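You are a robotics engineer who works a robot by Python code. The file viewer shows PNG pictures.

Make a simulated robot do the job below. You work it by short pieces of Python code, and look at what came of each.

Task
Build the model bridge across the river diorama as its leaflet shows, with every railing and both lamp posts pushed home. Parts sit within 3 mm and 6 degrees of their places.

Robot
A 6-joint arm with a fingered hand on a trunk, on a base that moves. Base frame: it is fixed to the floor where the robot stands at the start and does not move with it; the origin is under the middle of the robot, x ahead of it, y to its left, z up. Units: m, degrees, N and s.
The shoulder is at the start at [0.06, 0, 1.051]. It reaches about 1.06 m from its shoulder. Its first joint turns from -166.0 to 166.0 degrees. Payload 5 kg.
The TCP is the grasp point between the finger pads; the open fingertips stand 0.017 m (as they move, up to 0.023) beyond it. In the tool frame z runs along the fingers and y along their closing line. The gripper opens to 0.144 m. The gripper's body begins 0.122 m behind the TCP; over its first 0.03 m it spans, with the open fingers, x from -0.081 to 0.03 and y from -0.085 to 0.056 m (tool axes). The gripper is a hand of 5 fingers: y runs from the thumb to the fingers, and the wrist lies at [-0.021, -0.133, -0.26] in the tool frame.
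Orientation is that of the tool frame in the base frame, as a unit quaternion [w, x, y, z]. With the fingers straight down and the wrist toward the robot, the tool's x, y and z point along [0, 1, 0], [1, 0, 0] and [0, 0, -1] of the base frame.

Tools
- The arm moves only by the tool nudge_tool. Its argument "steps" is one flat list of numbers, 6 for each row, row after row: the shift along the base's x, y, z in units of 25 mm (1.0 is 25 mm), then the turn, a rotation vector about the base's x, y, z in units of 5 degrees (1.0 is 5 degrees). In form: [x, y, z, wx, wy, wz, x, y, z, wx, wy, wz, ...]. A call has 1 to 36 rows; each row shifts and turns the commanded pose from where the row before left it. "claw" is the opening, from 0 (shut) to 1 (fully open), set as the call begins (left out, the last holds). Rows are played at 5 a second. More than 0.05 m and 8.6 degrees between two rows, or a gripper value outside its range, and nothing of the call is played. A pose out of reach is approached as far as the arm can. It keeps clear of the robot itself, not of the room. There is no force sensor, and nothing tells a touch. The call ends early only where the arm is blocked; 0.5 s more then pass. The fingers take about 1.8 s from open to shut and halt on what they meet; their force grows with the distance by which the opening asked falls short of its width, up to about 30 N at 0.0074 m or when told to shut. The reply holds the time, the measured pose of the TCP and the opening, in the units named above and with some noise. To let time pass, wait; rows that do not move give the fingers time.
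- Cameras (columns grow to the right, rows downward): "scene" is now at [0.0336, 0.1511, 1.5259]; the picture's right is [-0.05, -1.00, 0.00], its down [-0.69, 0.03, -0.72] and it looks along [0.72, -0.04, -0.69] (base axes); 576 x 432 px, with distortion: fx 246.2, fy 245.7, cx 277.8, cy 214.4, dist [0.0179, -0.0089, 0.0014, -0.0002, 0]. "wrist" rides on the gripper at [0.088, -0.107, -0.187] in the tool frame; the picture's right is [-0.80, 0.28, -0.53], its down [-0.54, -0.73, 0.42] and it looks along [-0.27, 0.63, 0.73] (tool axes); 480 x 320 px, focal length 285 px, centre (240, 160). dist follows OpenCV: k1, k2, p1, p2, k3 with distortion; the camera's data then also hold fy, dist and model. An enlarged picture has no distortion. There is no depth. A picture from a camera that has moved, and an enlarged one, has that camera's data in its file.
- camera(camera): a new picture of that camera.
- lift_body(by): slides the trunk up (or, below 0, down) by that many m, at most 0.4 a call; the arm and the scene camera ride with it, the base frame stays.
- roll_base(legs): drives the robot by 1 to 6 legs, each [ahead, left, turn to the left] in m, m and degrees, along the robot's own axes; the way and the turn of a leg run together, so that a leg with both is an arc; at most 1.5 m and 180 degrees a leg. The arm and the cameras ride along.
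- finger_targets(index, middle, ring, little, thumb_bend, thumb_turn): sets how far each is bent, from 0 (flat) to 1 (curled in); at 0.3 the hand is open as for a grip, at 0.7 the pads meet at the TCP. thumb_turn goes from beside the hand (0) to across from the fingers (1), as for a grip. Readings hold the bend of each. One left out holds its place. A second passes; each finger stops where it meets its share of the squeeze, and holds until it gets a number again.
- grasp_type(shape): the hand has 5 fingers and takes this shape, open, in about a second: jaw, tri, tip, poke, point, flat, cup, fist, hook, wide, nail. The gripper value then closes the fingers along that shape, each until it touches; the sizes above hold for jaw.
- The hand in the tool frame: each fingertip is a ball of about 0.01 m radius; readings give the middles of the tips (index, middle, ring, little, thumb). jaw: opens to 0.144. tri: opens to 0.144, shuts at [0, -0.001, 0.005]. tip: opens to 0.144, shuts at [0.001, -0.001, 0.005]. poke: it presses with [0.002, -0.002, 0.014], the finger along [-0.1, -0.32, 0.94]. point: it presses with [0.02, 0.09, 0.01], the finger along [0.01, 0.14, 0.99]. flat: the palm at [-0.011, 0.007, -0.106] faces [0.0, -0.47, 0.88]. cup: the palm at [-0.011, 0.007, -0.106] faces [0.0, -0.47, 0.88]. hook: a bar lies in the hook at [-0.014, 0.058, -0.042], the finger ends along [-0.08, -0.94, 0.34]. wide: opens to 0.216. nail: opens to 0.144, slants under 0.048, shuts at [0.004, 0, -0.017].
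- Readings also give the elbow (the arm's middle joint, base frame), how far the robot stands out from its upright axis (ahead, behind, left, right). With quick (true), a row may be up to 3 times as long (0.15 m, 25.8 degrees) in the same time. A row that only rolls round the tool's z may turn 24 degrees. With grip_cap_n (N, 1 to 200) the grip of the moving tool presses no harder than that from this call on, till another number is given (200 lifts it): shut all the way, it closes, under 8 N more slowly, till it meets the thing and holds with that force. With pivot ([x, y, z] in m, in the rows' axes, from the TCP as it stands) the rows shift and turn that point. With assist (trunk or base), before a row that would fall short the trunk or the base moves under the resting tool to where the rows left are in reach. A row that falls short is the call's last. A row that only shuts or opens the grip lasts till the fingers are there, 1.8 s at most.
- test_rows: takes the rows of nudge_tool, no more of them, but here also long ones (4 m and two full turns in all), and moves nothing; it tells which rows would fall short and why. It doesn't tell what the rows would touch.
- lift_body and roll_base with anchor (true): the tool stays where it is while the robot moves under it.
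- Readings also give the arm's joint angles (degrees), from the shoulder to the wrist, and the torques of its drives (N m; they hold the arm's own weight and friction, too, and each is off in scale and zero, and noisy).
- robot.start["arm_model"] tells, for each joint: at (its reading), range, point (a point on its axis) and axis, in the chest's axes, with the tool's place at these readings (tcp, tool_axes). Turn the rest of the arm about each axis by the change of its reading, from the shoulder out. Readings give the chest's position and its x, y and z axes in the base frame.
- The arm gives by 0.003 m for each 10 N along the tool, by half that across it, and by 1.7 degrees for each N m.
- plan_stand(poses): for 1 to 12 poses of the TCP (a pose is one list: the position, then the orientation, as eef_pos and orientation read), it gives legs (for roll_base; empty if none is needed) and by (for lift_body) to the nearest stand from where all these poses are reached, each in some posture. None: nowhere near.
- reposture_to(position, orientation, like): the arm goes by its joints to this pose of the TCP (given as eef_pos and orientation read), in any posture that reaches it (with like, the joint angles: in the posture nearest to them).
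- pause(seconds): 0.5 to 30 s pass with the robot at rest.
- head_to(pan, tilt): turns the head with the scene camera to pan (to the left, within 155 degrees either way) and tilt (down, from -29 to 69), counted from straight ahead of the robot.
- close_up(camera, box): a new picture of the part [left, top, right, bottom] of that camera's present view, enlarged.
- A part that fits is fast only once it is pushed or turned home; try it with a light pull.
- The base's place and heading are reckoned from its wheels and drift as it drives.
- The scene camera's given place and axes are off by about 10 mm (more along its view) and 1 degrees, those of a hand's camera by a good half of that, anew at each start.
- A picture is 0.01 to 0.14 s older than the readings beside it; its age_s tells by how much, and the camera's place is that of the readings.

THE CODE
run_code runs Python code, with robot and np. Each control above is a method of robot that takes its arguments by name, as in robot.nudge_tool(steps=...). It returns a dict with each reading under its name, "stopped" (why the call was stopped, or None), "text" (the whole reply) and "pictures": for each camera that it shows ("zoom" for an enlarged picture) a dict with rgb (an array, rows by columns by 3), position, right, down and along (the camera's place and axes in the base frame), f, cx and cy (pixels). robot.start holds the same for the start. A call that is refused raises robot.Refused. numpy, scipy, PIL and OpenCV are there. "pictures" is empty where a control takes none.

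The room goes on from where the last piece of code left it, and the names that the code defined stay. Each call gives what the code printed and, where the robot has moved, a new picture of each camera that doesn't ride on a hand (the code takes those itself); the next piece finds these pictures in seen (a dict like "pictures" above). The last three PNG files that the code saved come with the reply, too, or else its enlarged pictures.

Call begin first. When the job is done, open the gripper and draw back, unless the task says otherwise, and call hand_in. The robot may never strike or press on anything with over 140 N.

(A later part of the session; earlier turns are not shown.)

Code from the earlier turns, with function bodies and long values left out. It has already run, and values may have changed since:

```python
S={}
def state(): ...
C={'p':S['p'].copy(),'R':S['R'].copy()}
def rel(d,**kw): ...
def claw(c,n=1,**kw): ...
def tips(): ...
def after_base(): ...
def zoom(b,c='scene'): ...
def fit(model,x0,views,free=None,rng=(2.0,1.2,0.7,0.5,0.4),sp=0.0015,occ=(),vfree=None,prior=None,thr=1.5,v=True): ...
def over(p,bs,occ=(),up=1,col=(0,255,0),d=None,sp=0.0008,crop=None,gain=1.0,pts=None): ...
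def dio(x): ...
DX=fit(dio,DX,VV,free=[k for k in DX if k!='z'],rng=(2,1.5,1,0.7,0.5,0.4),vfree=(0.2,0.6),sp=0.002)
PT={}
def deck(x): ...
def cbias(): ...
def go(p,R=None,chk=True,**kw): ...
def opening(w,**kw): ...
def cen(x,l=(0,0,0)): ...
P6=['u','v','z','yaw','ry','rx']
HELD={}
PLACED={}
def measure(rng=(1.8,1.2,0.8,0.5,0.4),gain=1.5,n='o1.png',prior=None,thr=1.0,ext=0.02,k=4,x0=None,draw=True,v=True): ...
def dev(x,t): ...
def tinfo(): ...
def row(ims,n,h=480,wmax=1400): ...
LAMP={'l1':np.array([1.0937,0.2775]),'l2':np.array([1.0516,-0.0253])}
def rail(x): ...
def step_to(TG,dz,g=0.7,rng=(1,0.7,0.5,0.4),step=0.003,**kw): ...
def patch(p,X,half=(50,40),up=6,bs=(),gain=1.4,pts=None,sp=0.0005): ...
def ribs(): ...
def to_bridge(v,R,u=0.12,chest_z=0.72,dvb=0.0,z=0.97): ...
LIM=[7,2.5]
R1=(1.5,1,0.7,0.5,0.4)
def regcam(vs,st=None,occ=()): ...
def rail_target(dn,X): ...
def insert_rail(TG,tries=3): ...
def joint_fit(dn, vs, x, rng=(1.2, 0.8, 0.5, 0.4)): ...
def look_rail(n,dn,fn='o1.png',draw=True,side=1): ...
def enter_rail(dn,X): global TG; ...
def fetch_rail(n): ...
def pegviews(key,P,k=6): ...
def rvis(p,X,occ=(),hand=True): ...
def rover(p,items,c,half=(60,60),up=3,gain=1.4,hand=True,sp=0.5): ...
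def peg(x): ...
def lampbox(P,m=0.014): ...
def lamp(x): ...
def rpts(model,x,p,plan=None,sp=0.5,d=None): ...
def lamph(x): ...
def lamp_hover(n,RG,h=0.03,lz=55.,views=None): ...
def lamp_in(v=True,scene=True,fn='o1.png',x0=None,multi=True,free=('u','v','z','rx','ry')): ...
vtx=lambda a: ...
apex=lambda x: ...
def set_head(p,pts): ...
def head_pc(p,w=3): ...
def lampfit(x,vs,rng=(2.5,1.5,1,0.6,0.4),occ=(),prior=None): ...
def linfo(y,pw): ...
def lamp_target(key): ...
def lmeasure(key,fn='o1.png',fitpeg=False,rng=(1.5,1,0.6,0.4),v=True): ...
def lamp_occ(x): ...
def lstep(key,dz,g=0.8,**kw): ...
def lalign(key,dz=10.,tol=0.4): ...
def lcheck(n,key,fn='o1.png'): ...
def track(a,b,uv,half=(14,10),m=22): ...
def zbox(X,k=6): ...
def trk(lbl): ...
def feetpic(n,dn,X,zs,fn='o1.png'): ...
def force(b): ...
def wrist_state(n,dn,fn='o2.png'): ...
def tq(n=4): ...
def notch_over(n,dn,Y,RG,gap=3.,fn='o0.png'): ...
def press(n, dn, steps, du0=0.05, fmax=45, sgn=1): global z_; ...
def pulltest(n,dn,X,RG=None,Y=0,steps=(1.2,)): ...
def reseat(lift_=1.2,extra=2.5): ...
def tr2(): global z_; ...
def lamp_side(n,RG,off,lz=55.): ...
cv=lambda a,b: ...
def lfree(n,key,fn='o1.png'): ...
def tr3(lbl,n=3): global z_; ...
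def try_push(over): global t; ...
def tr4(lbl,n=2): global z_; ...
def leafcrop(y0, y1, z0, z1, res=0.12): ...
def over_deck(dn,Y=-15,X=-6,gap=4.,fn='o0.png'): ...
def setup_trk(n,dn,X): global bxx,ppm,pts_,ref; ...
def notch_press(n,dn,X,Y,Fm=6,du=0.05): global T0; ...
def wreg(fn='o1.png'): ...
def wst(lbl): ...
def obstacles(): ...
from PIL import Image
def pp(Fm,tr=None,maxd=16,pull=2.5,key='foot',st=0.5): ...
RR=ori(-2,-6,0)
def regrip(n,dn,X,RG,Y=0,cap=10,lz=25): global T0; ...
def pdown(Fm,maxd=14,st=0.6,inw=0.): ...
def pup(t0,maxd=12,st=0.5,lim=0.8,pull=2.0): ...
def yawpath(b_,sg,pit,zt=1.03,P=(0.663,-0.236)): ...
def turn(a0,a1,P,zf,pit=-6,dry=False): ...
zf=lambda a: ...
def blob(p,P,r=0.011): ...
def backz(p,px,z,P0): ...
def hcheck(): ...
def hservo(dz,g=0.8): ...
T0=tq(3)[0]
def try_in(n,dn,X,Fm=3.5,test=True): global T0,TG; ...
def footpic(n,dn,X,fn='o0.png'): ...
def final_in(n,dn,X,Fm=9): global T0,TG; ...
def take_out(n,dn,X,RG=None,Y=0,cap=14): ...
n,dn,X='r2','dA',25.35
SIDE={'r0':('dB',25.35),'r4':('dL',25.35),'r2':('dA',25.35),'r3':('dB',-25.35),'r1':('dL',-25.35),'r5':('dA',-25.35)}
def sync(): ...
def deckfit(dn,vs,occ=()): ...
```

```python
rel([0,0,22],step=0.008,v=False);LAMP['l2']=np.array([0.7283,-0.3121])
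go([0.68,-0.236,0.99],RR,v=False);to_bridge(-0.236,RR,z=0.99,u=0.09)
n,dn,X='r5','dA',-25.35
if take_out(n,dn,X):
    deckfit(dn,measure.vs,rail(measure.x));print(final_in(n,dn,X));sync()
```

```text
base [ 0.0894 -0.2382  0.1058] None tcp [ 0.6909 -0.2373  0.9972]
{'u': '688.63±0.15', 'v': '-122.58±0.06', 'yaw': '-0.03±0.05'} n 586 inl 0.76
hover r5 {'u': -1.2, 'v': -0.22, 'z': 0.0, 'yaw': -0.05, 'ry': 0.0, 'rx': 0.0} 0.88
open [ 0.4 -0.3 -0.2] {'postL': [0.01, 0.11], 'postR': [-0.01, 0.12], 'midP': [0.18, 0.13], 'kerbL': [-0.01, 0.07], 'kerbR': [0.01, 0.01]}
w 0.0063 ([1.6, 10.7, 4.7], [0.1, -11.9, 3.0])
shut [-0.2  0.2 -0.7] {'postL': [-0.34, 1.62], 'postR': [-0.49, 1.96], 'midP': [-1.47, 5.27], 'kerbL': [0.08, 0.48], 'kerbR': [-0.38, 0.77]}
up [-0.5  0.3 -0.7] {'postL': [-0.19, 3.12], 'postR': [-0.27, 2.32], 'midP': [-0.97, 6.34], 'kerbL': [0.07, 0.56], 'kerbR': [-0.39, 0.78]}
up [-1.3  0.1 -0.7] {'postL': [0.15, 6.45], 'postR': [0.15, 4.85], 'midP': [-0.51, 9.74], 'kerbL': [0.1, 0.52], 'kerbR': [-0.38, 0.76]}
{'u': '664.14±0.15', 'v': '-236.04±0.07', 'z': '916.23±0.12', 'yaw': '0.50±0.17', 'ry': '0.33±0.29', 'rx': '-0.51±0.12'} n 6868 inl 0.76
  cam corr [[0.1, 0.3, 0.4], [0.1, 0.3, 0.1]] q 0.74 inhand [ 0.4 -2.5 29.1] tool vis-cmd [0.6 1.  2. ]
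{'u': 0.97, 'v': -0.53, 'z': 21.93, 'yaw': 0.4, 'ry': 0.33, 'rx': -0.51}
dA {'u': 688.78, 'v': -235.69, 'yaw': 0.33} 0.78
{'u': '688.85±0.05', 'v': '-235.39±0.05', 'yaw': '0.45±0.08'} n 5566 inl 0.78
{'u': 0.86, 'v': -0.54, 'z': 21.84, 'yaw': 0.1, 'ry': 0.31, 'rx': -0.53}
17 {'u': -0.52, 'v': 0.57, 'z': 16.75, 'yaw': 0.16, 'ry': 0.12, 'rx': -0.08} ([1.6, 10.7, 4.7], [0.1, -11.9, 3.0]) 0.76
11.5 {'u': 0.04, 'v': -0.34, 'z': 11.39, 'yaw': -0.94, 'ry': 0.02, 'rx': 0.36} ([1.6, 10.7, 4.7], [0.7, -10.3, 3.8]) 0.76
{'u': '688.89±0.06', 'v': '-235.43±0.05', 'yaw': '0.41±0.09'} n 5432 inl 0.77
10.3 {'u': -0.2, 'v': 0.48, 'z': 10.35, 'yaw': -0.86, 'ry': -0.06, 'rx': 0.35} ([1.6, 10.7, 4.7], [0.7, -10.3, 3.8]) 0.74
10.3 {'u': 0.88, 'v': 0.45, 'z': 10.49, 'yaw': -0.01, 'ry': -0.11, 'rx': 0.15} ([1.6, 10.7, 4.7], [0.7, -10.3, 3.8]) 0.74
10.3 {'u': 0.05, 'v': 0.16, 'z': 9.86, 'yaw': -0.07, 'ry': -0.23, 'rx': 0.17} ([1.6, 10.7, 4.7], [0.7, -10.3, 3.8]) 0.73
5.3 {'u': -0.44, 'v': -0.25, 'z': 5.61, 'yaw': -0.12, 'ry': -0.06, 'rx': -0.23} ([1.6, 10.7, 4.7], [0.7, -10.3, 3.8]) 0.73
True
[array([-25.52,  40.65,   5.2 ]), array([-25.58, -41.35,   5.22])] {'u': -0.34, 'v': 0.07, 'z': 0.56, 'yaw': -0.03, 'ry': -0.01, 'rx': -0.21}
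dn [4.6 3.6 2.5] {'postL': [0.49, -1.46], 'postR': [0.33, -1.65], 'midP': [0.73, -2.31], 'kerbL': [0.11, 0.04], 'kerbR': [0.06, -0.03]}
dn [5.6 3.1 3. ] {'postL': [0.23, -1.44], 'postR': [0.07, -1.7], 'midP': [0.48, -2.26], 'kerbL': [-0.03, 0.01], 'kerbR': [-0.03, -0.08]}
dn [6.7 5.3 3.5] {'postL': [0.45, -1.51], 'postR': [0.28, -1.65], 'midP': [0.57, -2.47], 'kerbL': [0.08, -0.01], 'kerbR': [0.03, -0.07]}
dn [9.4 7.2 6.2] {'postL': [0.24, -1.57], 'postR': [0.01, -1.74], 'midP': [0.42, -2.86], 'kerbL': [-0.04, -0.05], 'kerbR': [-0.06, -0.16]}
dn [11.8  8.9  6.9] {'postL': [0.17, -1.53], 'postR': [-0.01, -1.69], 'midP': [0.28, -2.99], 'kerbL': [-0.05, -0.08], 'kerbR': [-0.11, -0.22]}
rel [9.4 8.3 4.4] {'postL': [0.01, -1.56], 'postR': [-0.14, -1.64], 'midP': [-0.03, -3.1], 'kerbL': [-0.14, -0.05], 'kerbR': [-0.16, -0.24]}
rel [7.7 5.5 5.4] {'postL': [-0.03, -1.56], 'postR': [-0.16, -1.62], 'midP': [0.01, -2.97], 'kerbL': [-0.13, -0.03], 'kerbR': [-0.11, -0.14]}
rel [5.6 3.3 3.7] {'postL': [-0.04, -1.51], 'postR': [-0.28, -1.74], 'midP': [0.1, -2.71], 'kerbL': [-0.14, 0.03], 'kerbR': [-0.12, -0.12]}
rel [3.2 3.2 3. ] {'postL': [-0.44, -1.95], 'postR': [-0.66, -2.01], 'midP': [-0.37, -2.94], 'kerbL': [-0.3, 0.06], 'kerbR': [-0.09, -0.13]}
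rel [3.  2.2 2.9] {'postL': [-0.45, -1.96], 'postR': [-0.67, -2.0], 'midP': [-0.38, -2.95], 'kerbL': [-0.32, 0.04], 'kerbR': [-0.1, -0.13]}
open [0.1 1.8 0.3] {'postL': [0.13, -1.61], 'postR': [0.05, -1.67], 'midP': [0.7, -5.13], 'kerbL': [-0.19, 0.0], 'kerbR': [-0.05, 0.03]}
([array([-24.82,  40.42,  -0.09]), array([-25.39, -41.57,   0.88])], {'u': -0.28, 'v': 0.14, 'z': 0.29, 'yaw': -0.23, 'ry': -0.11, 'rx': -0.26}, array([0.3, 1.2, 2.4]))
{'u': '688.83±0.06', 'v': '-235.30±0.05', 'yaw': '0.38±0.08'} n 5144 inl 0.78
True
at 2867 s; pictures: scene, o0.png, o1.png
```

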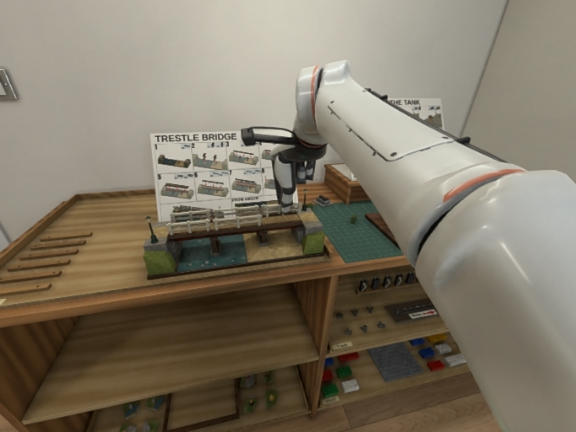

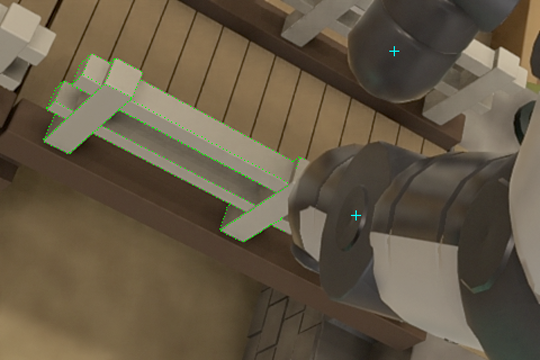

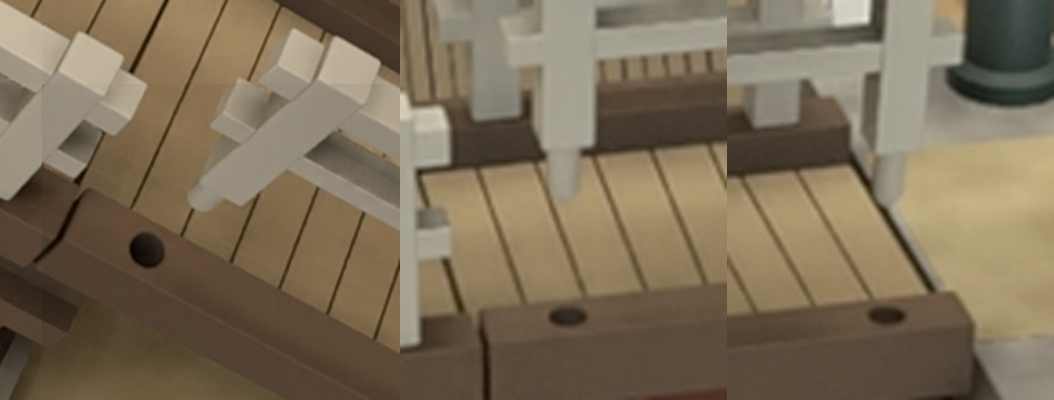

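```python
r=state();print(r['grip_width'],r['bend'],tips()[[0,4]]);del PLACED['r5']
x=measure(x0=dict(PT[n],z=894.8+20),rng=(2.5,1.8,1.2,0.8,0.5,0.4));print(dev(x,rail_target(dn,X)),fit.q)
```

```text
0.0097 [0.69, 1.0, 1.0, 1.0, 0.67, 1.0] [[ 0.0019  0.0123  0.0045]
 [ 0.0012 -0.0147  0.0039]]
{'u': '665.91±0.18', 'v': '-236.05±0.09', 'z': '913.65±0.15', 'yaw': '1.12±0.18', 'ry': '-0.60±0.32', 'rx': '0.69±0.15'} n 6840 inl 0.73
  cam corr [[-0.0, -0.2, -0.3], [0.2, 0.2, -0.1]] q 0.77 inhand [ 0.6 -0.2 32.8] tool vis-cmd [0.3 1.3 1.8]
{'u': 2.43, 'v': -0.57, 'z': 19.35, 'yaw': 0.74, 'ry': -0.6, 'rx': 0.69} 0.7337719298245614
at 2867 s; pictures: scene, o1.png
```

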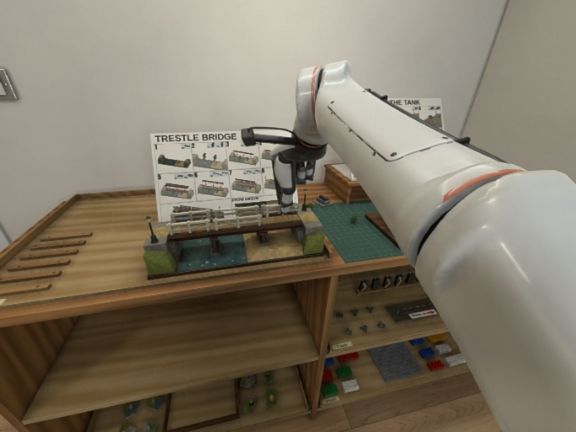

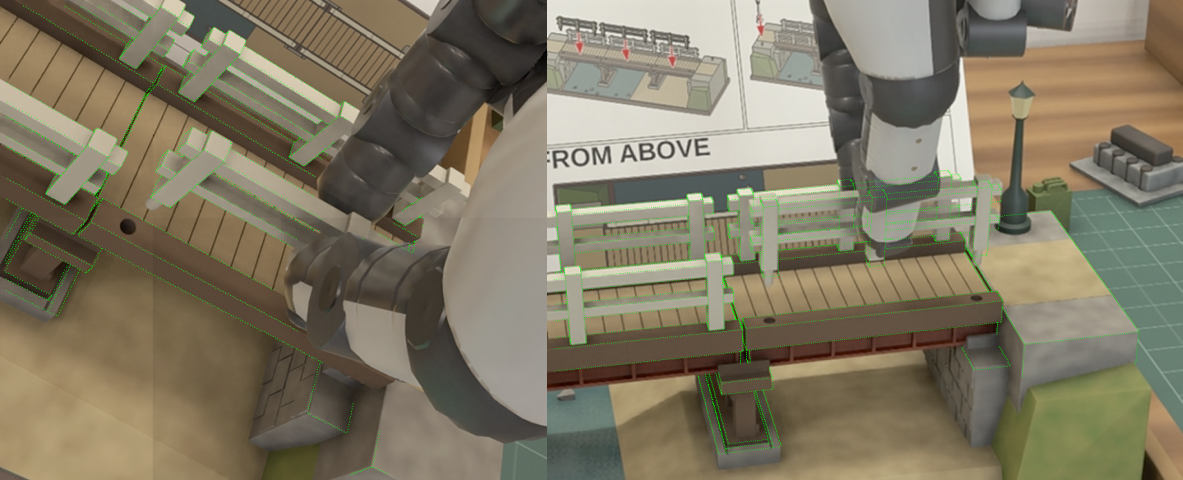

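```python
TG=rail_target(dn,X)
step_to(TG,13,g=0.9,step=0.002,rng=R1);step_to(TG,10.5,g=0.8,step=0.0015,rng=R1)
print(insert_rail(TG));print(joint_fit(dn,measure.vs,measure.x),(HELD['p']*1000).round(1))
```

```text
13 {'u': 0.45, 'v': 0.09, 'z': 12.44, 'yaw': 0.22, 'ry': 0.02, 'rx': 0.24} ([1.9, 12.3, 4.5], [1.2, -14.7, 3.9]) 0.71
10.5 {'u': 0.25, 'v': 0.15, 'z': 10.18, 'yaw': 0.31, 'ry': 0.07, 'rx': 0.35} ([1.9, 12.3, 4.5], [1.2, -14.7, 3.9]) 0.7
10.3 {'u': -0.48, 'v': 0.28, 'z': 10.63, 'yaw': -0.2, 'ry': 0.15, 'rx': -0.39} ([1.9, 12.3, 4.5], [1.2, -14.7, 3.9]) 0.71
10.3 {'u': 0.6, 'v': -0.22, 'z': 10.01, 'yaw': -0.08, 'ry': -0.08, 'rx': 0.36} ([1.9, 12.3, 4.5], [1.2, -14.7, 3.9]) 0.7
10.3 {'u': -0.03, 'v': -0.28, 'z': 10.39, 'yaw': -0.08, 'ry': -0.18, 'rx': -0.43} ([1.9, 12.3, 4.5], [1.2, -14.7, 3.9]) 0.71
5.3 {'u': 0.36, 'v': 0.15, 'z': 4.98, 'yaw': 0.01, 'ry': 0.28, 'rx': 0.67} ([1.9, 12.3, 4.5], [1.2, -14.7, 3.9]) 0.7
True
([array([-25.02,  41.02,   5.55]), array([-24.95, -40.97,   4.32])], {'u': 0.29, 'v': 0.08, 'z': 0.4, 'yaw': -0.01, 'ry': -0.74, 'rx': -0.17}) [ 0.7  0.2 33.6]
at 2871 s; pictures: scene, o1.png
```

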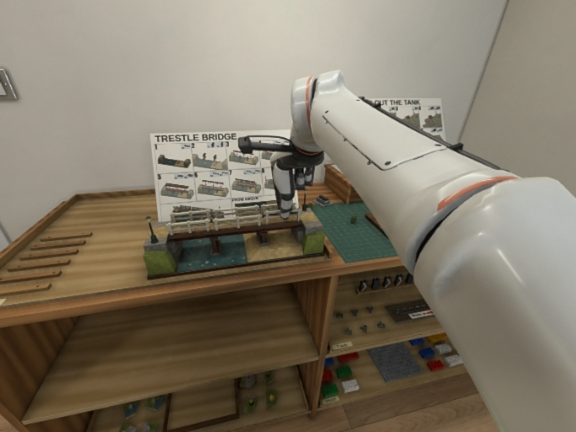

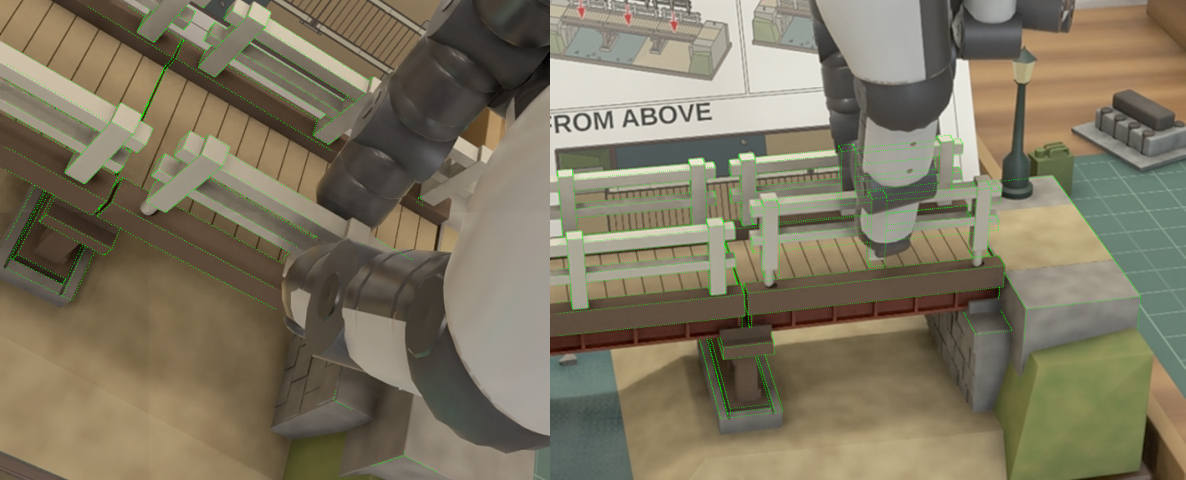

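```python
x=measure.x;pw,ps=measure.vs;y=PT[dn]
z_=zoom(zbox(cen(y,(X,0,25))));regcam([z_],occ=rail(x))
row([patch(pw,cen(y,(X,41,24)),(100,90),2.5),patch(z_,cen(y,(X,41,28)),(35,50),5),patch(z_,cen(y,(X,-41,28)),(35,50),5)],'o1.png',480)
```

```text
at 2871 s; pictures: o1.png
```

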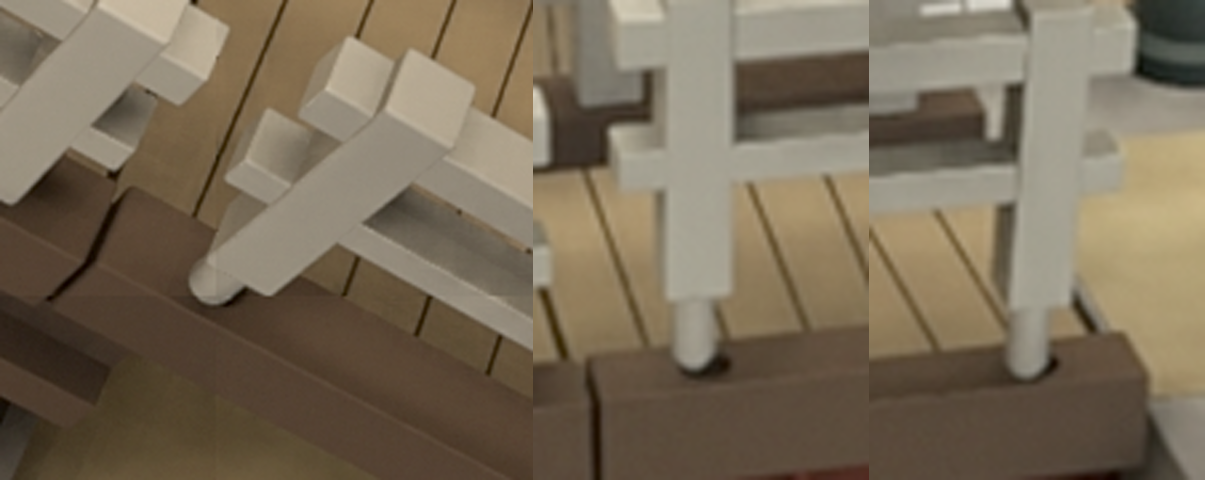

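```python
pw,ps=measure.vs;res=[]
top=cen(x,(0,0,27))
for ry in(-16,-12,-8,-4,0,4,8,12,16):
    for dz in(0,2.5):
        x0=dict(x,ry=float(ry));d_=(top-cen(x0,(0,0,27)))*1000;x0=dict(x0,u=x0['u']+d_[0],v=x0['v']+d_[1],z=x0['z']+d_[2]+dz)
        y_=fit(rail,x0,[pw,ps],free=P6,rng=(1.8,1.2,0.8,0.5,0.4),thr=1.0,sp=0.001,prior=dict(u=3,v=3,z=3,yaw=4,rx=4,ry=6),v=False);res.append((fit.q,y_))
res.sort(key=lambda t:-t[0])
for q,y_ in res[:5]: print(round(q,2),dev(y_,TG))
xb=res[0][1];row([over(pw,rail(xb),gain=1.3),over(ps,rail(xb),gain=1.3,up=1.6)],'o1.png')
```

```text
0.76 {'u': -2.49, 'v': 1.26, 'z': 9.68, 'yaw': -0.4, 'ry': -0.97, 'rx': 0.5}
0.76 {'u': -2.5, 'v': 1.26, 'z': 9.68, 'yaw': -0.4, 'ry': -0.94, 'rx': 0.5}
0.76 {'u': -2.47, 'v': 1.25, 'z': 9.68, 'yaw': -0.4, 'ry': -1.02, 'rx': 0.49}
0.76 {'u': -2.48, 'v': 1.25, 'z': 9.68, 'yaw': -0.4, 'ry': -1.0, 'rx': 0.49}
0.76 {'u': -2.52, 'v': 1.26, 'z': 9.68, 'yaw': -0.4, 'ry': -0.92, 'rx': 0.5}
at 2871 s; pictures: o1.png
```

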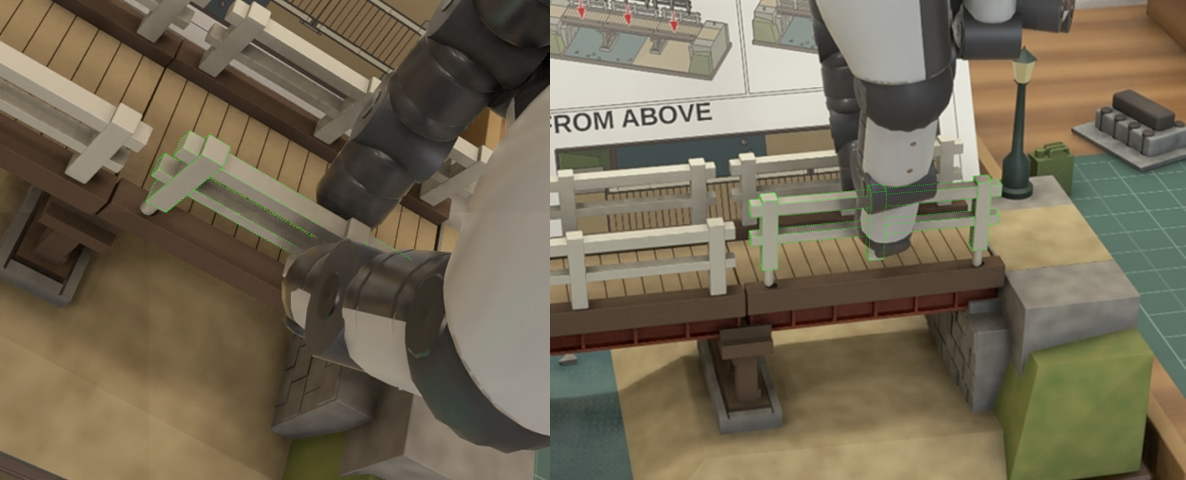

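```python
x=measure(x0=xb,rng=R1,v=False);print(dev(x,TG),(HELD['p']*1000).round(1))
print(insert_rail(TG));e,dd=joint_fit(dn,measure.vs,measure.x);print(e,dd,(HELD['p']*1000).round(1))
pw,ps=measure.vs;z_=zoom(zbox(cen(y,(X,0,25))));regcam([z_],occ=rail(measure.x))
row([patch(pw,cen(y,(X,41,24)),(100,90),2.5),patch(z_,cen(y,(X,41,28)),(35,50),5),patch(z_,cen(y,(X,-41,28)),(35,50),5)],'o1.png',400)
```

```text
{'u': -2.48, 'v': 1.28, 'z': 9.66, 'yaw': -0.35, 'ry': -0.95, 'rx': 0.57} [ 1.7 -2.2 28.7]
10.3 {'u': -0.75, 'v': 0.08, 'z': 9.57, 'yaw': 0.18, 'ry': -0.24, 'rx': -0.28} ([1.9, 12.3, 4.5], [1.2, -14.7, 3.9]) 0.75
10.3 {'u': -0.63, 'v': -0.47, 'z': 11.54, 'yaw': 0.19, 'ry': -0.29, 'rx': -0.09} ([1.9, 12.3, 4.5], [1.2, -14.7, 3.9]) 0.76
10.3 {'u': -0.01, 'v': -0.07, 'z': 9.4, 'yaw': -0.23, 'ry': -0.02, 'rx': 0.06} ([1.9, 12.3, 4.5], [1.2, -14.7, 3.9]) 0.75
5.3 {'u': -0.46, 'v': -0.07, 'z': 5.94, 'yaw': -0.29, 'ry': -0.07, 'rx': 0.14} ([1.9, 12.3, 4.5], [1.2, -14.7, 3.9]) 0.72
True
[array([-25.46,  40.74,   5.81]), array([-25.81, -41.25,   5.59])] {'u': 0.16, 'v': 0.24, 'z': 0.8, 'yaw': -0.0, 'ry': -0.97, 'rx': -0.02} [ 1.7 -2.3 28.5]
at 2874 s; pictures: scene, o1.png
```

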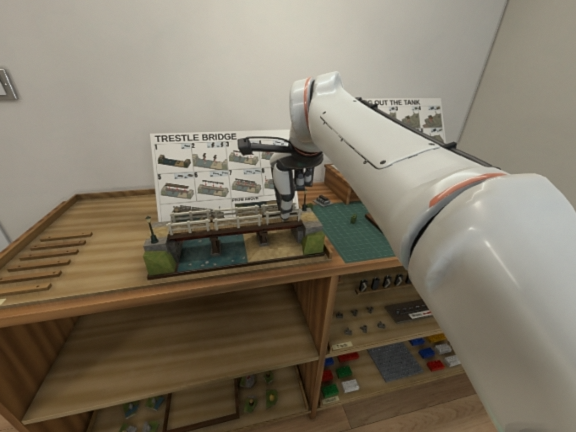

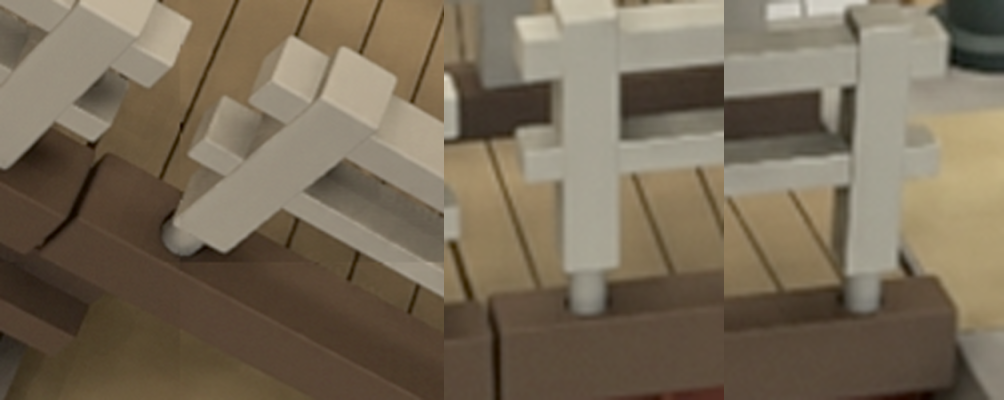

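```python
def press_release(n,dn,X,Fm=9):
    global T0
    sg=-np.sign(X);setup_trk(n,dn,X);T0=tq(4)[0]
    rel([0,0,-1.4],v=False,step=0.001);k=0
    for i in range(12):
        rel([sg*0.2,0,-1.0],v=False,step=0.001);k+=1;F,t=tr4('dn',2)
        if (F[0]+F[1])/2>Fm or max(t['kerbL'][1],t['kerbR'][1])>3: break
    for i in range(k):
        rel([-sg*0.2,0,1.0],v=False,step=0.001);F,t=tr4('rel',2)
        if (F[0]+F[1])/2<2.8: break
    r=opening(0.02);F,t0=tr4('open',1);print('w',r['grip_width'],tinfo()[:2])
    rel([0,0,4],step=0.002,v=False);F,t=tr4('up4',1)
    if max(t['postL'][1]-t0['postL'][1],t['postR'][1]-t0['postR'][1])>1.5: print('railing follows');return False
    PT[n]=dict(PT[n],**dict(rail_target(dn,X),z=894.8))
    rel([0,0,6],step=0.003,v=False);rel([0,0,12],step=0.006,v=False)
    print(look_rail(n,dn));PLACED[n]=(rail,PT[n]);deckfit(dn,look_rail.vs);opening(0.014);return True
rel([0,0,-1.5],v=False,step=0.001);r=claw(0,grip_cap_n=14);x=measure(v=False,rng=R1);e,dd=joint_fit(dn,measure.vs,x);print(e,dd,r['grip_width'])
h=np.mean([e[0][2],e[1][2]])
if 1.5<h<7: rel([0,0,-(h-1.8)],v=False,step=0.001);print(press_release(n,dn,X))
```

```text
[array([-27.56,  41.49,   5.86]), array([-28.37, -40.5 ,   6.48])] {'u': 0.04, 'v': -0.27, 'z': 0.22, 'yaw': 0.25, 'ry': 0.06, 'rx': -0.08} 0.0033
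dn [6.2 3.5 4.2] {'postL': [-0.31, 0.03], 'postR': [-0.35, -0.02], 'midP': [-0.49, -0.53], 'kerbL': [-0.18, 0.11], 'kerbR': [-0.11, -0.07]}
dn [7.2 6.  5.4] {'postL': [-0.33, -0.06], 'postR': [-0.41, 0.01], 'midP': [-0.4, -0.81], 'kerbL': [-0.23, 0.14], 'kerbR': [-0.17, -0.14]}
dn [12.4  8.2  6.7] {'postL': [-0.37, 0.13], 'postR': [-0.5, 0.06], 'midP': [-0.59, -0.87], 'kerbL': [-0.26, 0.16], 'kerbR': [-0.33, 0.33]}
rel [8.9 6.7 5.4] {'postL': [-0.42, 0.11], 'postR': [-0.51, 0.06], 'midP': [-0.7, -0.77], 'kerbL': [-0.3, 0.17], 'kerbR': [-0.34, 0.31]}
rel [5.  4.6 4.4] {'postL': [-0.44, 0.09], 'postR': [-0.51, 0.05], 'midP': [-0.96, -0.67], 'kerbL': [-0.31, 0.2], 'kerbR': [-0.32, 0.35]}
rel [2.8 2.1 3.4] {'postL': [-0.48, 0.13], 'postR': [-0.53, 0.09], 'midP': [-0.83, -0.44], 'kerbL': [-0.34, 0.24], 'kerbR': [-0.31, 0.41]}
open [-7.1 -4.1 -4. ] {'postL': [-0.27, 0.16], 'postR': [-0.16, -0.0], 'midP': [1.14, -11.15], 'kerbL': [-0.17, 0.23], 'kerbR': [0.08, 0.13]}
w 0.0202 ([1.7, 20.7, 5.7], [-0.3, -21.4, 4.0])
up4 [-6.7 -3.2 -3.4] {'postL': [-0.26, 0.16], 'postR': [-0.16, 0.01], 'midP': [2.28, -7.34], 'kerbL': [-0.18, 0.24], 'kerbR': [0.04, 0.09]}
([array([-25.71,  41.03,   0.53]), array([-25.31, -40.97,   0.44])], {'u': -0.2, 'v': -0.07, 'z': 0.26, 'yaw': 0.34, 'ry': -0.05, 'rx': -0.3}, array([-0.4,  1.4,  2.1]))
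dA {'u': 688.52, 'v': -235.39, 'yaw': 0.77} 0.77
True
at 2894 s; pictures: scene, o1.png
```

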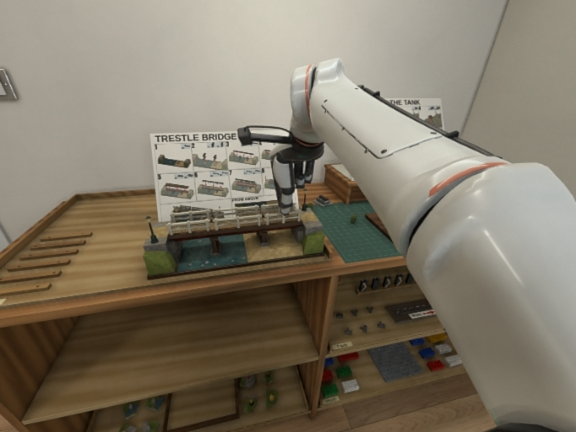

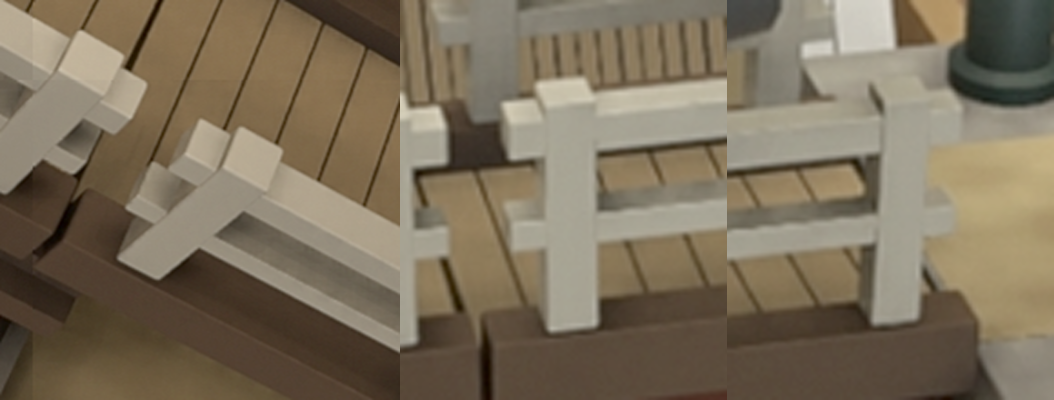

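```python
def final_in(n,dn,X,Fm=9):
    global T0,TG
    x=measure(v=False,rng=(1.8,1.2,0.8,0.5,0.4));TG=rail_target(dn,X);print(dev(x,TG),(HELD['p']*1000).round(1))
    ok=enter_rail(dn,X);print(ok)
    e,dd=joint_fit(dn,measure.vs,measure.x);print(e,dd)
    if not ok: return False
    rel([0,0,-(np.mean([e[0][2],e[1][2]])-1.8)],v=False,step=0.001);return press_release(n,dn,X,Fm)
rel([0,0,22],step=0.008,v=False);to_bridge(-0.122,RR,z=0.99,u=0.09)
n,dn,X='r1','dL',-25.35
if take_out(n,dn,X): deckfit(dn,measure.vs,rail(measure.x))
```

```text
base [ 0.0887 -0.12    0.1034] None tcp [ 0.6913 -0.1218  0.9974]
{'u': '688.91±0.16', 'v': '-123.17±0.06', 'yaw': '0.05±0.05'} n 593 inl 0.82
hover r1 {'u': -1.22, 'v': -0.17, 'z': 0.0, 'yaw': -0.04, 'ry': 0.0, 'rx': 0.0} 0.92
open [-0.   0.1  0.2] {'postL': [0.01, 0.09], 'postR': [0.01, 0.11], 'midP': [0.17, 0.22], 'kerbL': [0.01, -0.08], 'kerbR': [0.01, 0.05]}
w 0.004 ([1.2, 9.6, 5.2], [-0.4, -11.5, 4.3])
shut [0.2 0.5 0.4] {'postL': [0.16, 0.24], 'postR': [-0.3, 1.63], 'midP': [-1.65, 5.45], 'kerbL': [0.29, -0.21], 'kerbR': [-0.13, 0.96]}
up [-0.4 -0.8 -0.3] {'postL': [-0.24, 0.58], 'postR': [-0.5, 2.44], 'midP': [-1.95, 6.1], 'kerbL': [0.19, -0.23], 'kerbR': [-0.24, 0.62]}
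up [ 0.6 -0.8 -0.6] {'postL': [-0.31, 4.94], 'postR': [-0.37, 5.14], 'midP': [-2.2, 9.65], 'kerbL': [0.21, -0.22], 'kerbR': [-0.24, 0.61]}
{'u': '663.62±0.13', 'v': '-121.57±0.06', 'z': '915.11±0.10', 'yaw': '0.58±0.13', 'ry': '-0.25±0.24', 'rx': '-0.31±0.09'} n 8874 inl 0.78
  cam corr [[0.4, 0.2, 0.0], [1.0, -0.1, -0.4]] q 0.77 inhand [ 1.4 -2.8 29.5] tool vis-cmd [0.3 0.5 0.6]
{'u': 0.65, 'v': 0.54, 'z': 20.81, 'yaw': 0.81, 'ry': -0.25, 'rx': -0.31}
dL {'u': 688.72, 'v': -122.27, 'yaw': 0.53} 0.84
at 2916 s; pictures: scene, o0.png, o1.png
```

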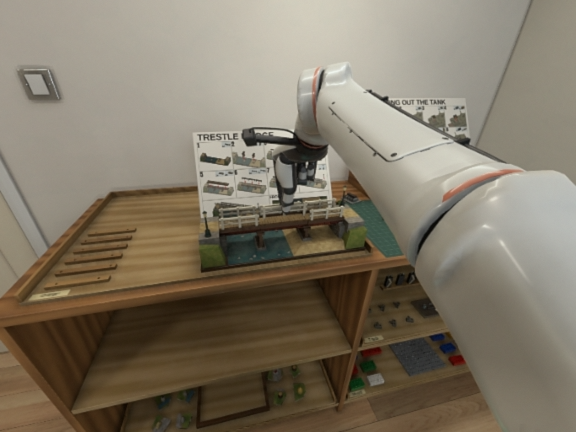

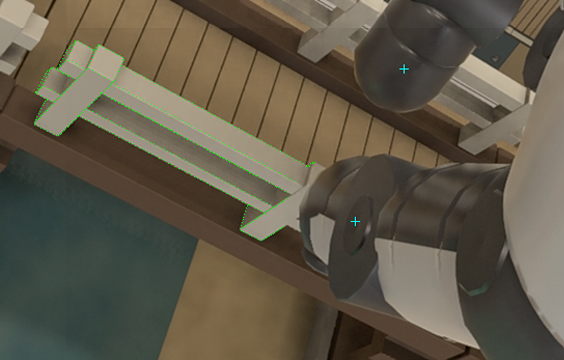

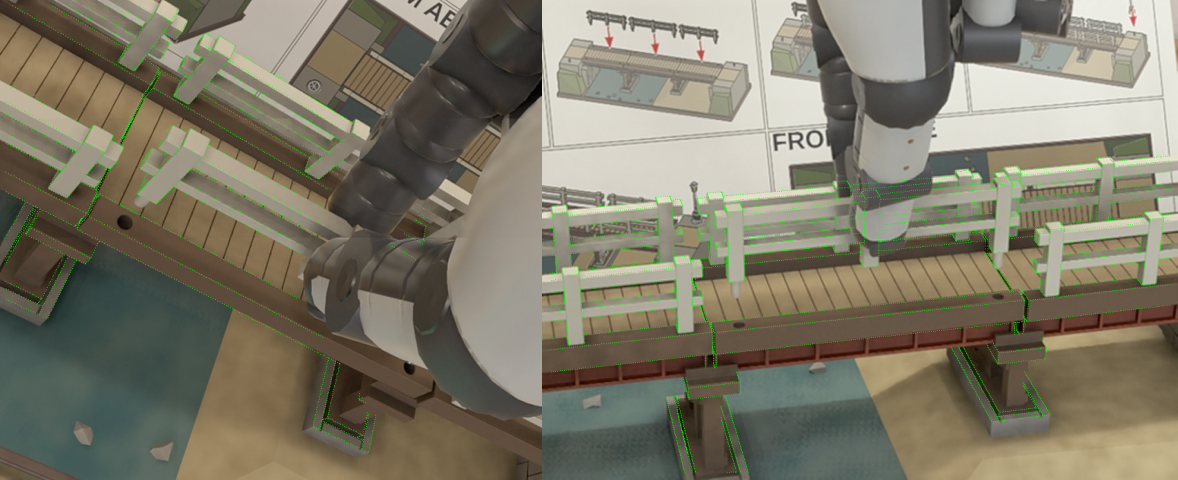

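```python
claw(0,grip_cap_n=30);x=measure(v=False,rng=(1.8,1.2,0.8,0.5,0.4));TG=rail_target(dn,X);print(dev(x,TG),(HELD['p']*1000).round(1),fit.q)
ok=enter_rail(dn,X);e,dd=joint_fit(dn,measure.vs,measure.x);print(ok,e,dd)
if ok:
    rel([0,0,-(np.mean([e[0][2],e[1][2]])-2.5)],v=False,step=0.001);setup_trk(n,dn,X);T0=tq(4)[0];rel([0,0,-2],v=False,step=0.001);k=0
    for i in range(11):
        rel([0.25,0,-1.5],v=False,step=0.001);k+=1;F,t=tr4('dn',2)
        if (F[0]+F[1])/2>25 or abs(t['postL'][1])>4: break
    for i in range(k):
        rel([-0.25,0,1.5],v=False,step=0.001);F,t=tr4('rel',2)
        if (F[0]+F[1])/2<2.8: break
    for i in range(3):
        rel([0,0,1.0],v=False);F,t=tr4('up',2)
        if F[1]<-2: break
    Image.fromarray(z_['rgb']).save('o0.png')
```

```text
{'u': 0.63, 'v': 1.08, 'z': 19.93, 'yaw': -1.02, 'ry': 0.71, 'rx': -2.12} [ 1.5 -2.7 30.2] 0.7183508850548959
17 {'u': -0.31, 'v': -0.81, 'z': 17.47, 'yaw': -1.34, 'ry': -0.31, 'rx': -1.46} ([2.8, 8.7, 4.9], [-1.3, -10.5, 3.3]) 0.71
11.5 {'u': 0.27, 'v': 0.66, 'z': 11.17, 'yaw': -0.27, 'ry': 1.68, 'rx': -0.23} ([2.8, 8.7, 4.9], [0.3, -11.3, 3.2]) 0.72
{'u': '688.80±0.05', 'v': '-122.21±0.05', 'yaw': '0.65±0.07'} n 7394 inl 0.81
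10.3 {'u': 1.03, 'v': -0.93, 'z': 11.17, 'yaw': 1.1, 'ry': -1.71, 'rx': -0.6} ([2.8, 8.7, 4.9], [1.0, -10.8, 2.7]) 0.76
10.3 {'u': 1.91, 'v': -0.68, 'z': 9.39, 'yaw': 1.89, 'ry': -1.33, 'rx': 0.79} ([2.8, 8.7, 4.9], [1.0, -10.8, 2.7]) 0.77
10.3 {'u': 1.56, 'v': 0.39, 'z': 10.02, 'yaw': 4.02, 'ry': -0.22, 'rx': 2.45} ([2.8, 8.7, 4.9], [1.0, -10.8, 2.7]) 0.79
10.3 {'u': -1.53, 'v': 1.35, 'z': 11.62, 'yaw': -2.01, 'ry': -0.53, 'rx': -0.0} ([2.8, 8.7, 4.9], [2.2, -10.6, 3.0]) 0.74
10.3 {'u': -1.56, 'v': 2.26, 'z': 10.15, 'yaw': -2.85, 'ry': -0.07, 'rx': 1.66} ([2.8, 8.7, 4.9], [2.2, -10.6, 3.0]) 0.82
10.3 {'u': -0.36, 'v': 0.87, 'z': 9.81, 'yaw': -1.02, 'ry': 0.18, 'rx': 0.9} ([2.8, 8.7, 4.9], [2.2, -10.6, 3.0]) 0.82
10.3 {'u': -0.05, 'v': -0.26, 'z': 11.6, 'yaw': -0.11, 'ry': -0.24, 'rx': 0.24} ([2.8, 8.7, 4.9], [2.2, -10.6, 3.0]) 0.82
5.3 {'u': -0.15, 'v': 0.21, 'z': 4.82, 'yaw': -0.02, 'ry': -0.16, 'rx': -0.17} ([2.8, 8.7, 4.9], [2.2, -10.6, 3.0]) 0.8
True [array([-25.85,  51.59,   4.62]), array([-25.4 , -51.41,   4.72])] {'u': 0.03, 'v': -0.02, 'z': -0.02, 'yaw': -0.26, 'ry': 0.42, 'rx': -0.1}
dn [3.8 2.4 2.9] {'postL': [0.2, -1.97], 'postR': [0.05, -2.12], 'midP': [-0.03, -2.59], 'kerbL': [-0.1, -0.06], 'kerbR': [-0.15, 0.07]}
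dn [6.7 3.9 3.7] {'postL': [0.15, -1.99], 'postR': [-0.05, -2.13], 'midP': [0.05, -2.8], 'kerbL': [-0.13, -0.05], 'kerbR': [-0.22, -0.12]}
dn [8.7 4.6 5.4] {'postL': [0.23, -2.01], 'postR': [0.01, -2.22], 'midP': [0.06, -2.95], 'kerbL': [-0.08, -0.07], 'kerbR': [-0.2, 0.06]}
dn [10.6  7.9  6.5] {'postL': [0.26, -2.07], 'postR': [0.01, -2.24], 'midP': [0.13, -3.0], 'kerbL': [-0.07, -0.11], 'kerbR': [-0.19, 0.05]}
dn [14.   8.7  6.1] {'postL': [0.19, -1.94], 'postR': [-0.07, -2.09], 'midP': [0.05, -2.96], 'kerbL': [-0.11, -0.08], 'kerbR': [-0.3, -0.08]}
dn [18.6 12.7  8.7] {'postL': [0.16, -1.99], 'postR': [-0.13, -2.1], 'midP': [0.09, -3.28], 'kerbL': [-0.12, -0.06], 'kerbR': [-0.37, -0.04]}
dn [22.1 13.8  9. ] {'postL': [0.14, -1.95], 'postR': [-0.17, -2.06], 'midP': [0.04, -3.35], 'kerbL': [-0.13, -0.05], 'kerbR': [-0.41, -0.03]}
t: 2938.0
eef_pos: [0.6558, -0.0473, 0.923]
orientation: [0.038, 0.666, 0.744, 0.03]
grip_width: 0.0035
shape: tip
bend: [0.7, 1.0, 1.0, 1.0, 0.69, 1.0]
fingertips: [[0.0028, 0.0087, 0.0049], [-0.0119, -0.0028, -0.0825], [-0.0343, -0.0056, -0.0923], [-0.0521, -0.0087, -0.0998], [0.0022, -0.0106, 0.0
Traceback (most recent call last):
  File "code325", line 6, in <module>
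    rel([0.25,0,-1.5],v=False,step=0.001);k+=1;F,t=tr4('dn',2)
    ~~~^^^^^^^^^^^^^^^^^^^^^^^^^^^^^^^^^^
  File "code14", line 20, in rel
    def rel(d,**kw): return move(C['p']+np.array(d)/1000,**kw)
                            ~~~~^^^^^^^^^^^^^^^^^^^^^^^^^^^^^^
  File "code14", line 17, in move
    r=play(rows(C['p'],C['R'],p,R,step,astep),**kw)
  File "code103", line 11, in play
    print(r['text'][:300]);after_base();raise RuntimeError(f"move not as commanded: {r['stopped']} err {e.round(1)}")
                                        ^^^^^^^^^^^^^^^^^^^^^^^^^^^^^^^^^^^^^^^^^^^^^^^^^^^^^^^^^^^^^^^^^^^^^^^^^^^^^
RuntimeError: move not as commanded: None err [  2.2   0.2 -11.3  -0.2   0.6  -0.3]
at 2938 s; pictures: scene, o1.png
```

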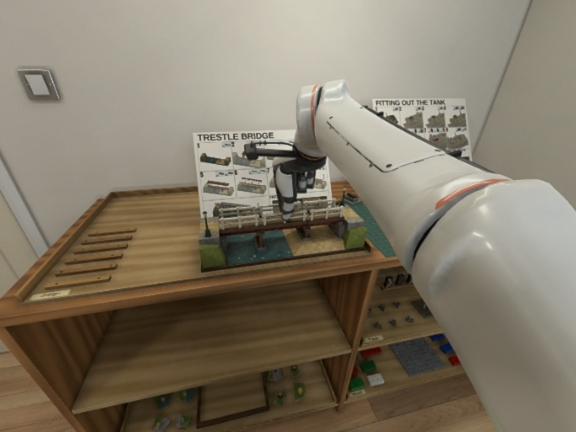

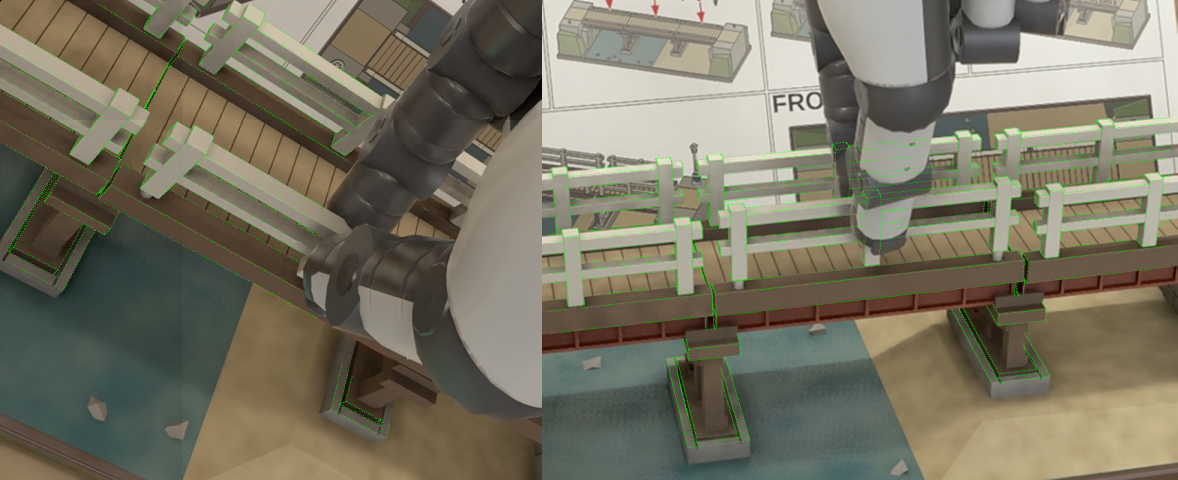

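```python
LIM[0]=16
F,t=tr4('now',2)
for i in range(9):
    rel([-0.25,0,1.5],v=False,step=0.001);F,t=tr4('rel',2)
    if (F[0]+F[1])/2<2.8: break
for i in range(3):
    rel([0,0,1.0],v=False);F,t=tr4('up',2)
    if F[1]<-2: break
Image.fromarray(z_['rgb']).save('o0.png');after_base();LIM[0]=7;print(cbias(),C['p'],S['p'])
```

```text
now [23.2 16.   9.7] {'postL': [0.19, -1.94], 'postR': [-0.12, -2.09], 'midP': [0.01, -3.49], 'kerbL': [-0.1, -0.08], 'kerbR': [-0.4, -0.02]}
rel [21.5 14.8  8.3] {'postL': [0.16, -1.91], 'postR': [-0.14, -2.02], 'midP': [0.04, -3.35], 'kerbL': [-0.13, -0.04], 'kerbR': [-0.41, -0.01]}
rel [18.2 13.8  9.7] {'postL': [0.11, -1.99], 'postR': [-0.14, -2.09], 'midP': [-0.01, -3.47], 'kerbL': [-0.14, -0.0], 'kerbR': [-0.4, 0.0]}
rel [13.6  9.9  7. ] {'postL': [0.47, -1.9], 'postR': [0.17, -2.17], 'midP': [0.51, -3.22], 'kerbL': [0.01, -0.08], 'kerbR': [-0.17, 0.1]}
rel [10.4  7.9  7.2] {'postL': [0.15, -1.97], 'postR': [-0.07, -2.1], 'midP': [0.07, -3.27], 'kerbL': [-0.14, 0.04], 'kerbR': [-0.31, -0.02]}
rel [8.7 6.9 6.3] {'postL': [0.09, -1.93], 'postR': [-0.12, -2.01], 'midP': [-0.17, -3.09], 'kerbL': [-0.17, 0.07], 'kerbR': [-0.33, -0.01]}
rel [3.8 4.  3. ] {'postL': [0.43, -1.78], 'postR': [0.2, -2.05], 'midP': [0.21, -2.56], 'kerbL': [-0.02, -0.01], 'kerbR': [-0.11, 0.15]}
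rel [2.2 1.8 3.1] {'postL': [0.15, -2.46], 'postR': [-0.09, -2.09], 'midP': [0.08, -2.89], 'kerbL': [-0.17, 0.06], 'kerbR': [-0.19, 0.1]}
up [-0.7 -0.3  0.4] {'postL': [0.77, -1.91], 'postR': [0.33, -1.75], 'midP': [0.8, -2.27], 'kerbL': [0.08, -0.2], 'kerbR': [-0.06, 0.22]}
up [-0.4 -0.3 -0.2] {'postL': [0.27, -1.09], 'postR': [-0.0, -1.47], 'midP': [0.18, -1.51], 'kerbL': [0.05, -0.21], 'kerbR': [-0.07, 0.18]}
up [0.  0.2 0.4] {'postL': [0.37, -0.34], 'postR': [0.09, -0.53], 'midP': [0.41, -0.55], 'kerbL': [0.05, -0.15], 'kerbR': [-0.06, 0.23]}
[0. 0. 0. 0. 0. 0.] [ 0.6625 -0.1248  0.9264] [ 0.6625 -0.1248  0.9264]
at 2955 s; pictures: scene, o0.png
```

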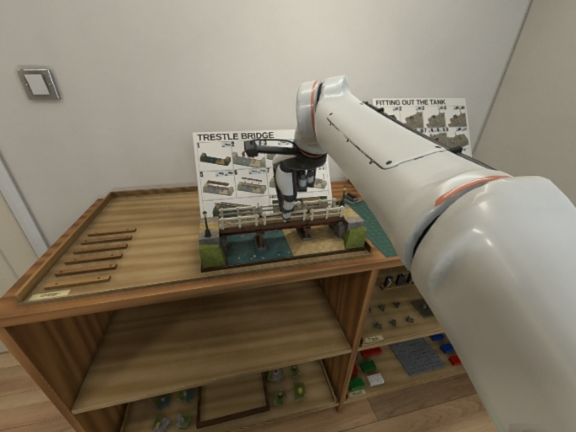

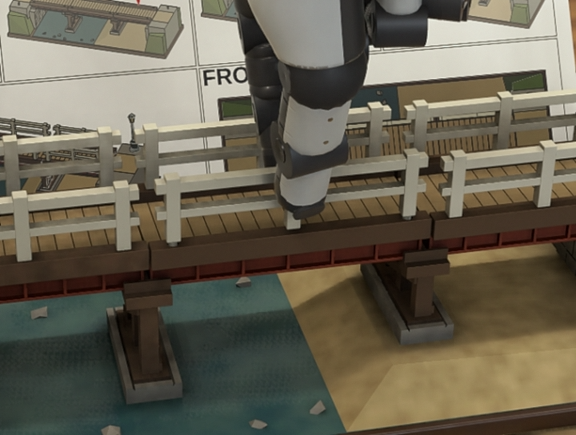

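```python
claw(0,grip_cap_n=14);rel([0,0,4],v=False,step=0.0015);rel([0,0,15],v=False,step=0.003)
x=measure(v=False,rng=(2.5,1.8,1.2,0.8,0.5,0.4));deckfit(dn,measure.vs,rail(measure.x));print(dev(x,rail_target(dn,X)),(HELD['p']*1000).round(1))
print(final_in(n,dn,X))
```

```text
dL {'u': 688.68, 'v': -122.78, 'yaw': -0.62} 0.82
{'u': 0.81, 'v': -0.75, 'z': 21.08, 'yaw': -1.26, 'ry': -2.97, 'rx': 0.24} [ 3.5 -2.1 29.2]
{'u': 0.88, 'v': -0.81, 'z': 21.03, 'yaw': -1.27, 'ry': -2.99, 'rx': 0.25} [ 3.4 -1.9 29.6]
17 {'u': -0.36, 'v': -0.56, 'z': 16.93, 'yaw': 0.84, 'ry': -0.29, 'rx': -0.34} ([2.4, 9.3, 5.4], [1.9, -12.0, 4.4]) 0.81
11.5 {'u': 0.22, 'v': -0.16, 'z': 12.13, 'yaw': 0.39, 'ry': -0.1, 'rx': -0.29} ([2.4, 9.3, 5.4], [1.9, -12.0, 4.4]) 0.81
{'u': '688.72±0.05', 'v': '-122.80±0.04', 'yaw': '-0.71±0.06'} n 7322 inl 0.82
10.3 {'u': 0.09, 'v': 0.06, 'z': 9.9, 'yaw': -0.06, 'ry': 0.15, 'rx': 0.26} ([2.4, 9.3, 5.4], [1.9, -12.0, 4.4]) 0.81
5.3 {'u': -0.14, 'v': 0.18, 'z': 5.06, 'yaw': 0.02, 'ry': 0.41, 'rx': 0.25} ([2.4, 9.3, 5.4], [1.9, -12.0, 4.4]) 0.76
True
[array([-25.08,  51.49,   5.11]), array([-25.05, -51.51,   4.61])] {'u': -0.36, 'v': 0.25, 'z': 0.38, 'yaw': 0.05, 'ry': -0.34, 'rx': 0.0}
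dn [3.4 2.2 1.2] {'postL': [-0.04, -1.63], 'postR': [-0.32, -0.82], 'midP': [-0.39, -1.62], 'kerbL': [-0.08, 0.01], 'kerbR': [-0.12, 0.33]}
dn [5.  2.8 1.2] {'postL': [0.29, -1.65], 'postR': [-0.05, -0.78], 'midP': [0.15, -1.86], 'kerbL': [0.14, -0.18], 'kerbR': [-0.06, 0.24]}
dn [7.9 5.1 3.3] {'postL': [0.04, -1.69], 'postR': [-0.31, -0.86], 'midP': [-0.01, -2.37], 'kerbL': [-0.01, -0.06], 'kerbR': [-0.17, 0.3]}
dn [7.4 5.7 2.4] {'postL': [0.31, -1.69], 'postR': [-0.04, -0.81], 'midP': [0.26, -2.47], 'kerbL': [0.15, -0.21], 'kerbR': [-0.06, 0.26]}
dn [12.6  9.4  4.4] {'postL': [0.32, -1.63], 'postR': [-0.08, -0.77], 'midP': [0.01, -2.59], 'kerbL': [0.17, -0.21], 'kerbR': [-0.11, 0.34]}
rel [9.6 7.4 3.5] {'postL': [0.48, -1.6], 'postR': [0.06, -0.82], 'midP': [0.36, -2.46], 'kerbL': [0.25, -0.16], 'kerbR': [-0.03, 0.36]}
rel [8.3 5.2 2.6] {'postL': [0.7, -1.6], 'postR': [0.3, -0.75], 'midP': [0.72, -2.02], 'kerbL': [0.38, -0.24], 'kerbR': [0.1, 0.36]}
rel [4.4 3.5 1.9] {'postL': [0.67, -1.57], 'postR': [0.31, -0.63], 'midP': [0.62, -1.51], 'kerbL': [0.36, -0.24], 'kerbR': [0.11, 0.4]}
rel [3.3 2.2 1.5] {'postL': [0.45, -1.5], 'postR': [0.04, -0.52], 'midP': [0.53, -1.27], 'kerbL': [0.26, -0.17], 'kerbR': [0.0, 0.44]}
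open [-0.  -0.1 -0.3] {'postL': [0.59, -1.66], 'postR': [0.19, -0.82], 'midP': [3.07, -8.21], 'kerbL': [0.28, -0.19], 'kerbR': [0.06, 0.4]}
w 0.0234 ([1.1, 19.9, 4.9], [0.1, -21.3, 4.2])
up4 [ 0.9  0.6 -0.5] {'postL': [0.59, -1.66], 'postR': [0.19, -0.81], 'midP': [3.01, -3.54], 'kerbL': [0.29, -0.2], 'kerbR': [0.06, 0.42]}
([array([-25.46,  51.51,   0.47]), array([-25.28, -51.49,   0.45])], {'u': -0.2, 'v': 0.11, 'z': 0.09, 'yaw': 0.2, 'ry': 0.23, 'rx': -0.02}, array([-0.1, -0.5, -0.2]))
dL {'u': 688.84, 'v': -122.58, 'yaw': -0.33} 0.82
True
at 2986 s; pictures: scene, o1.png
```

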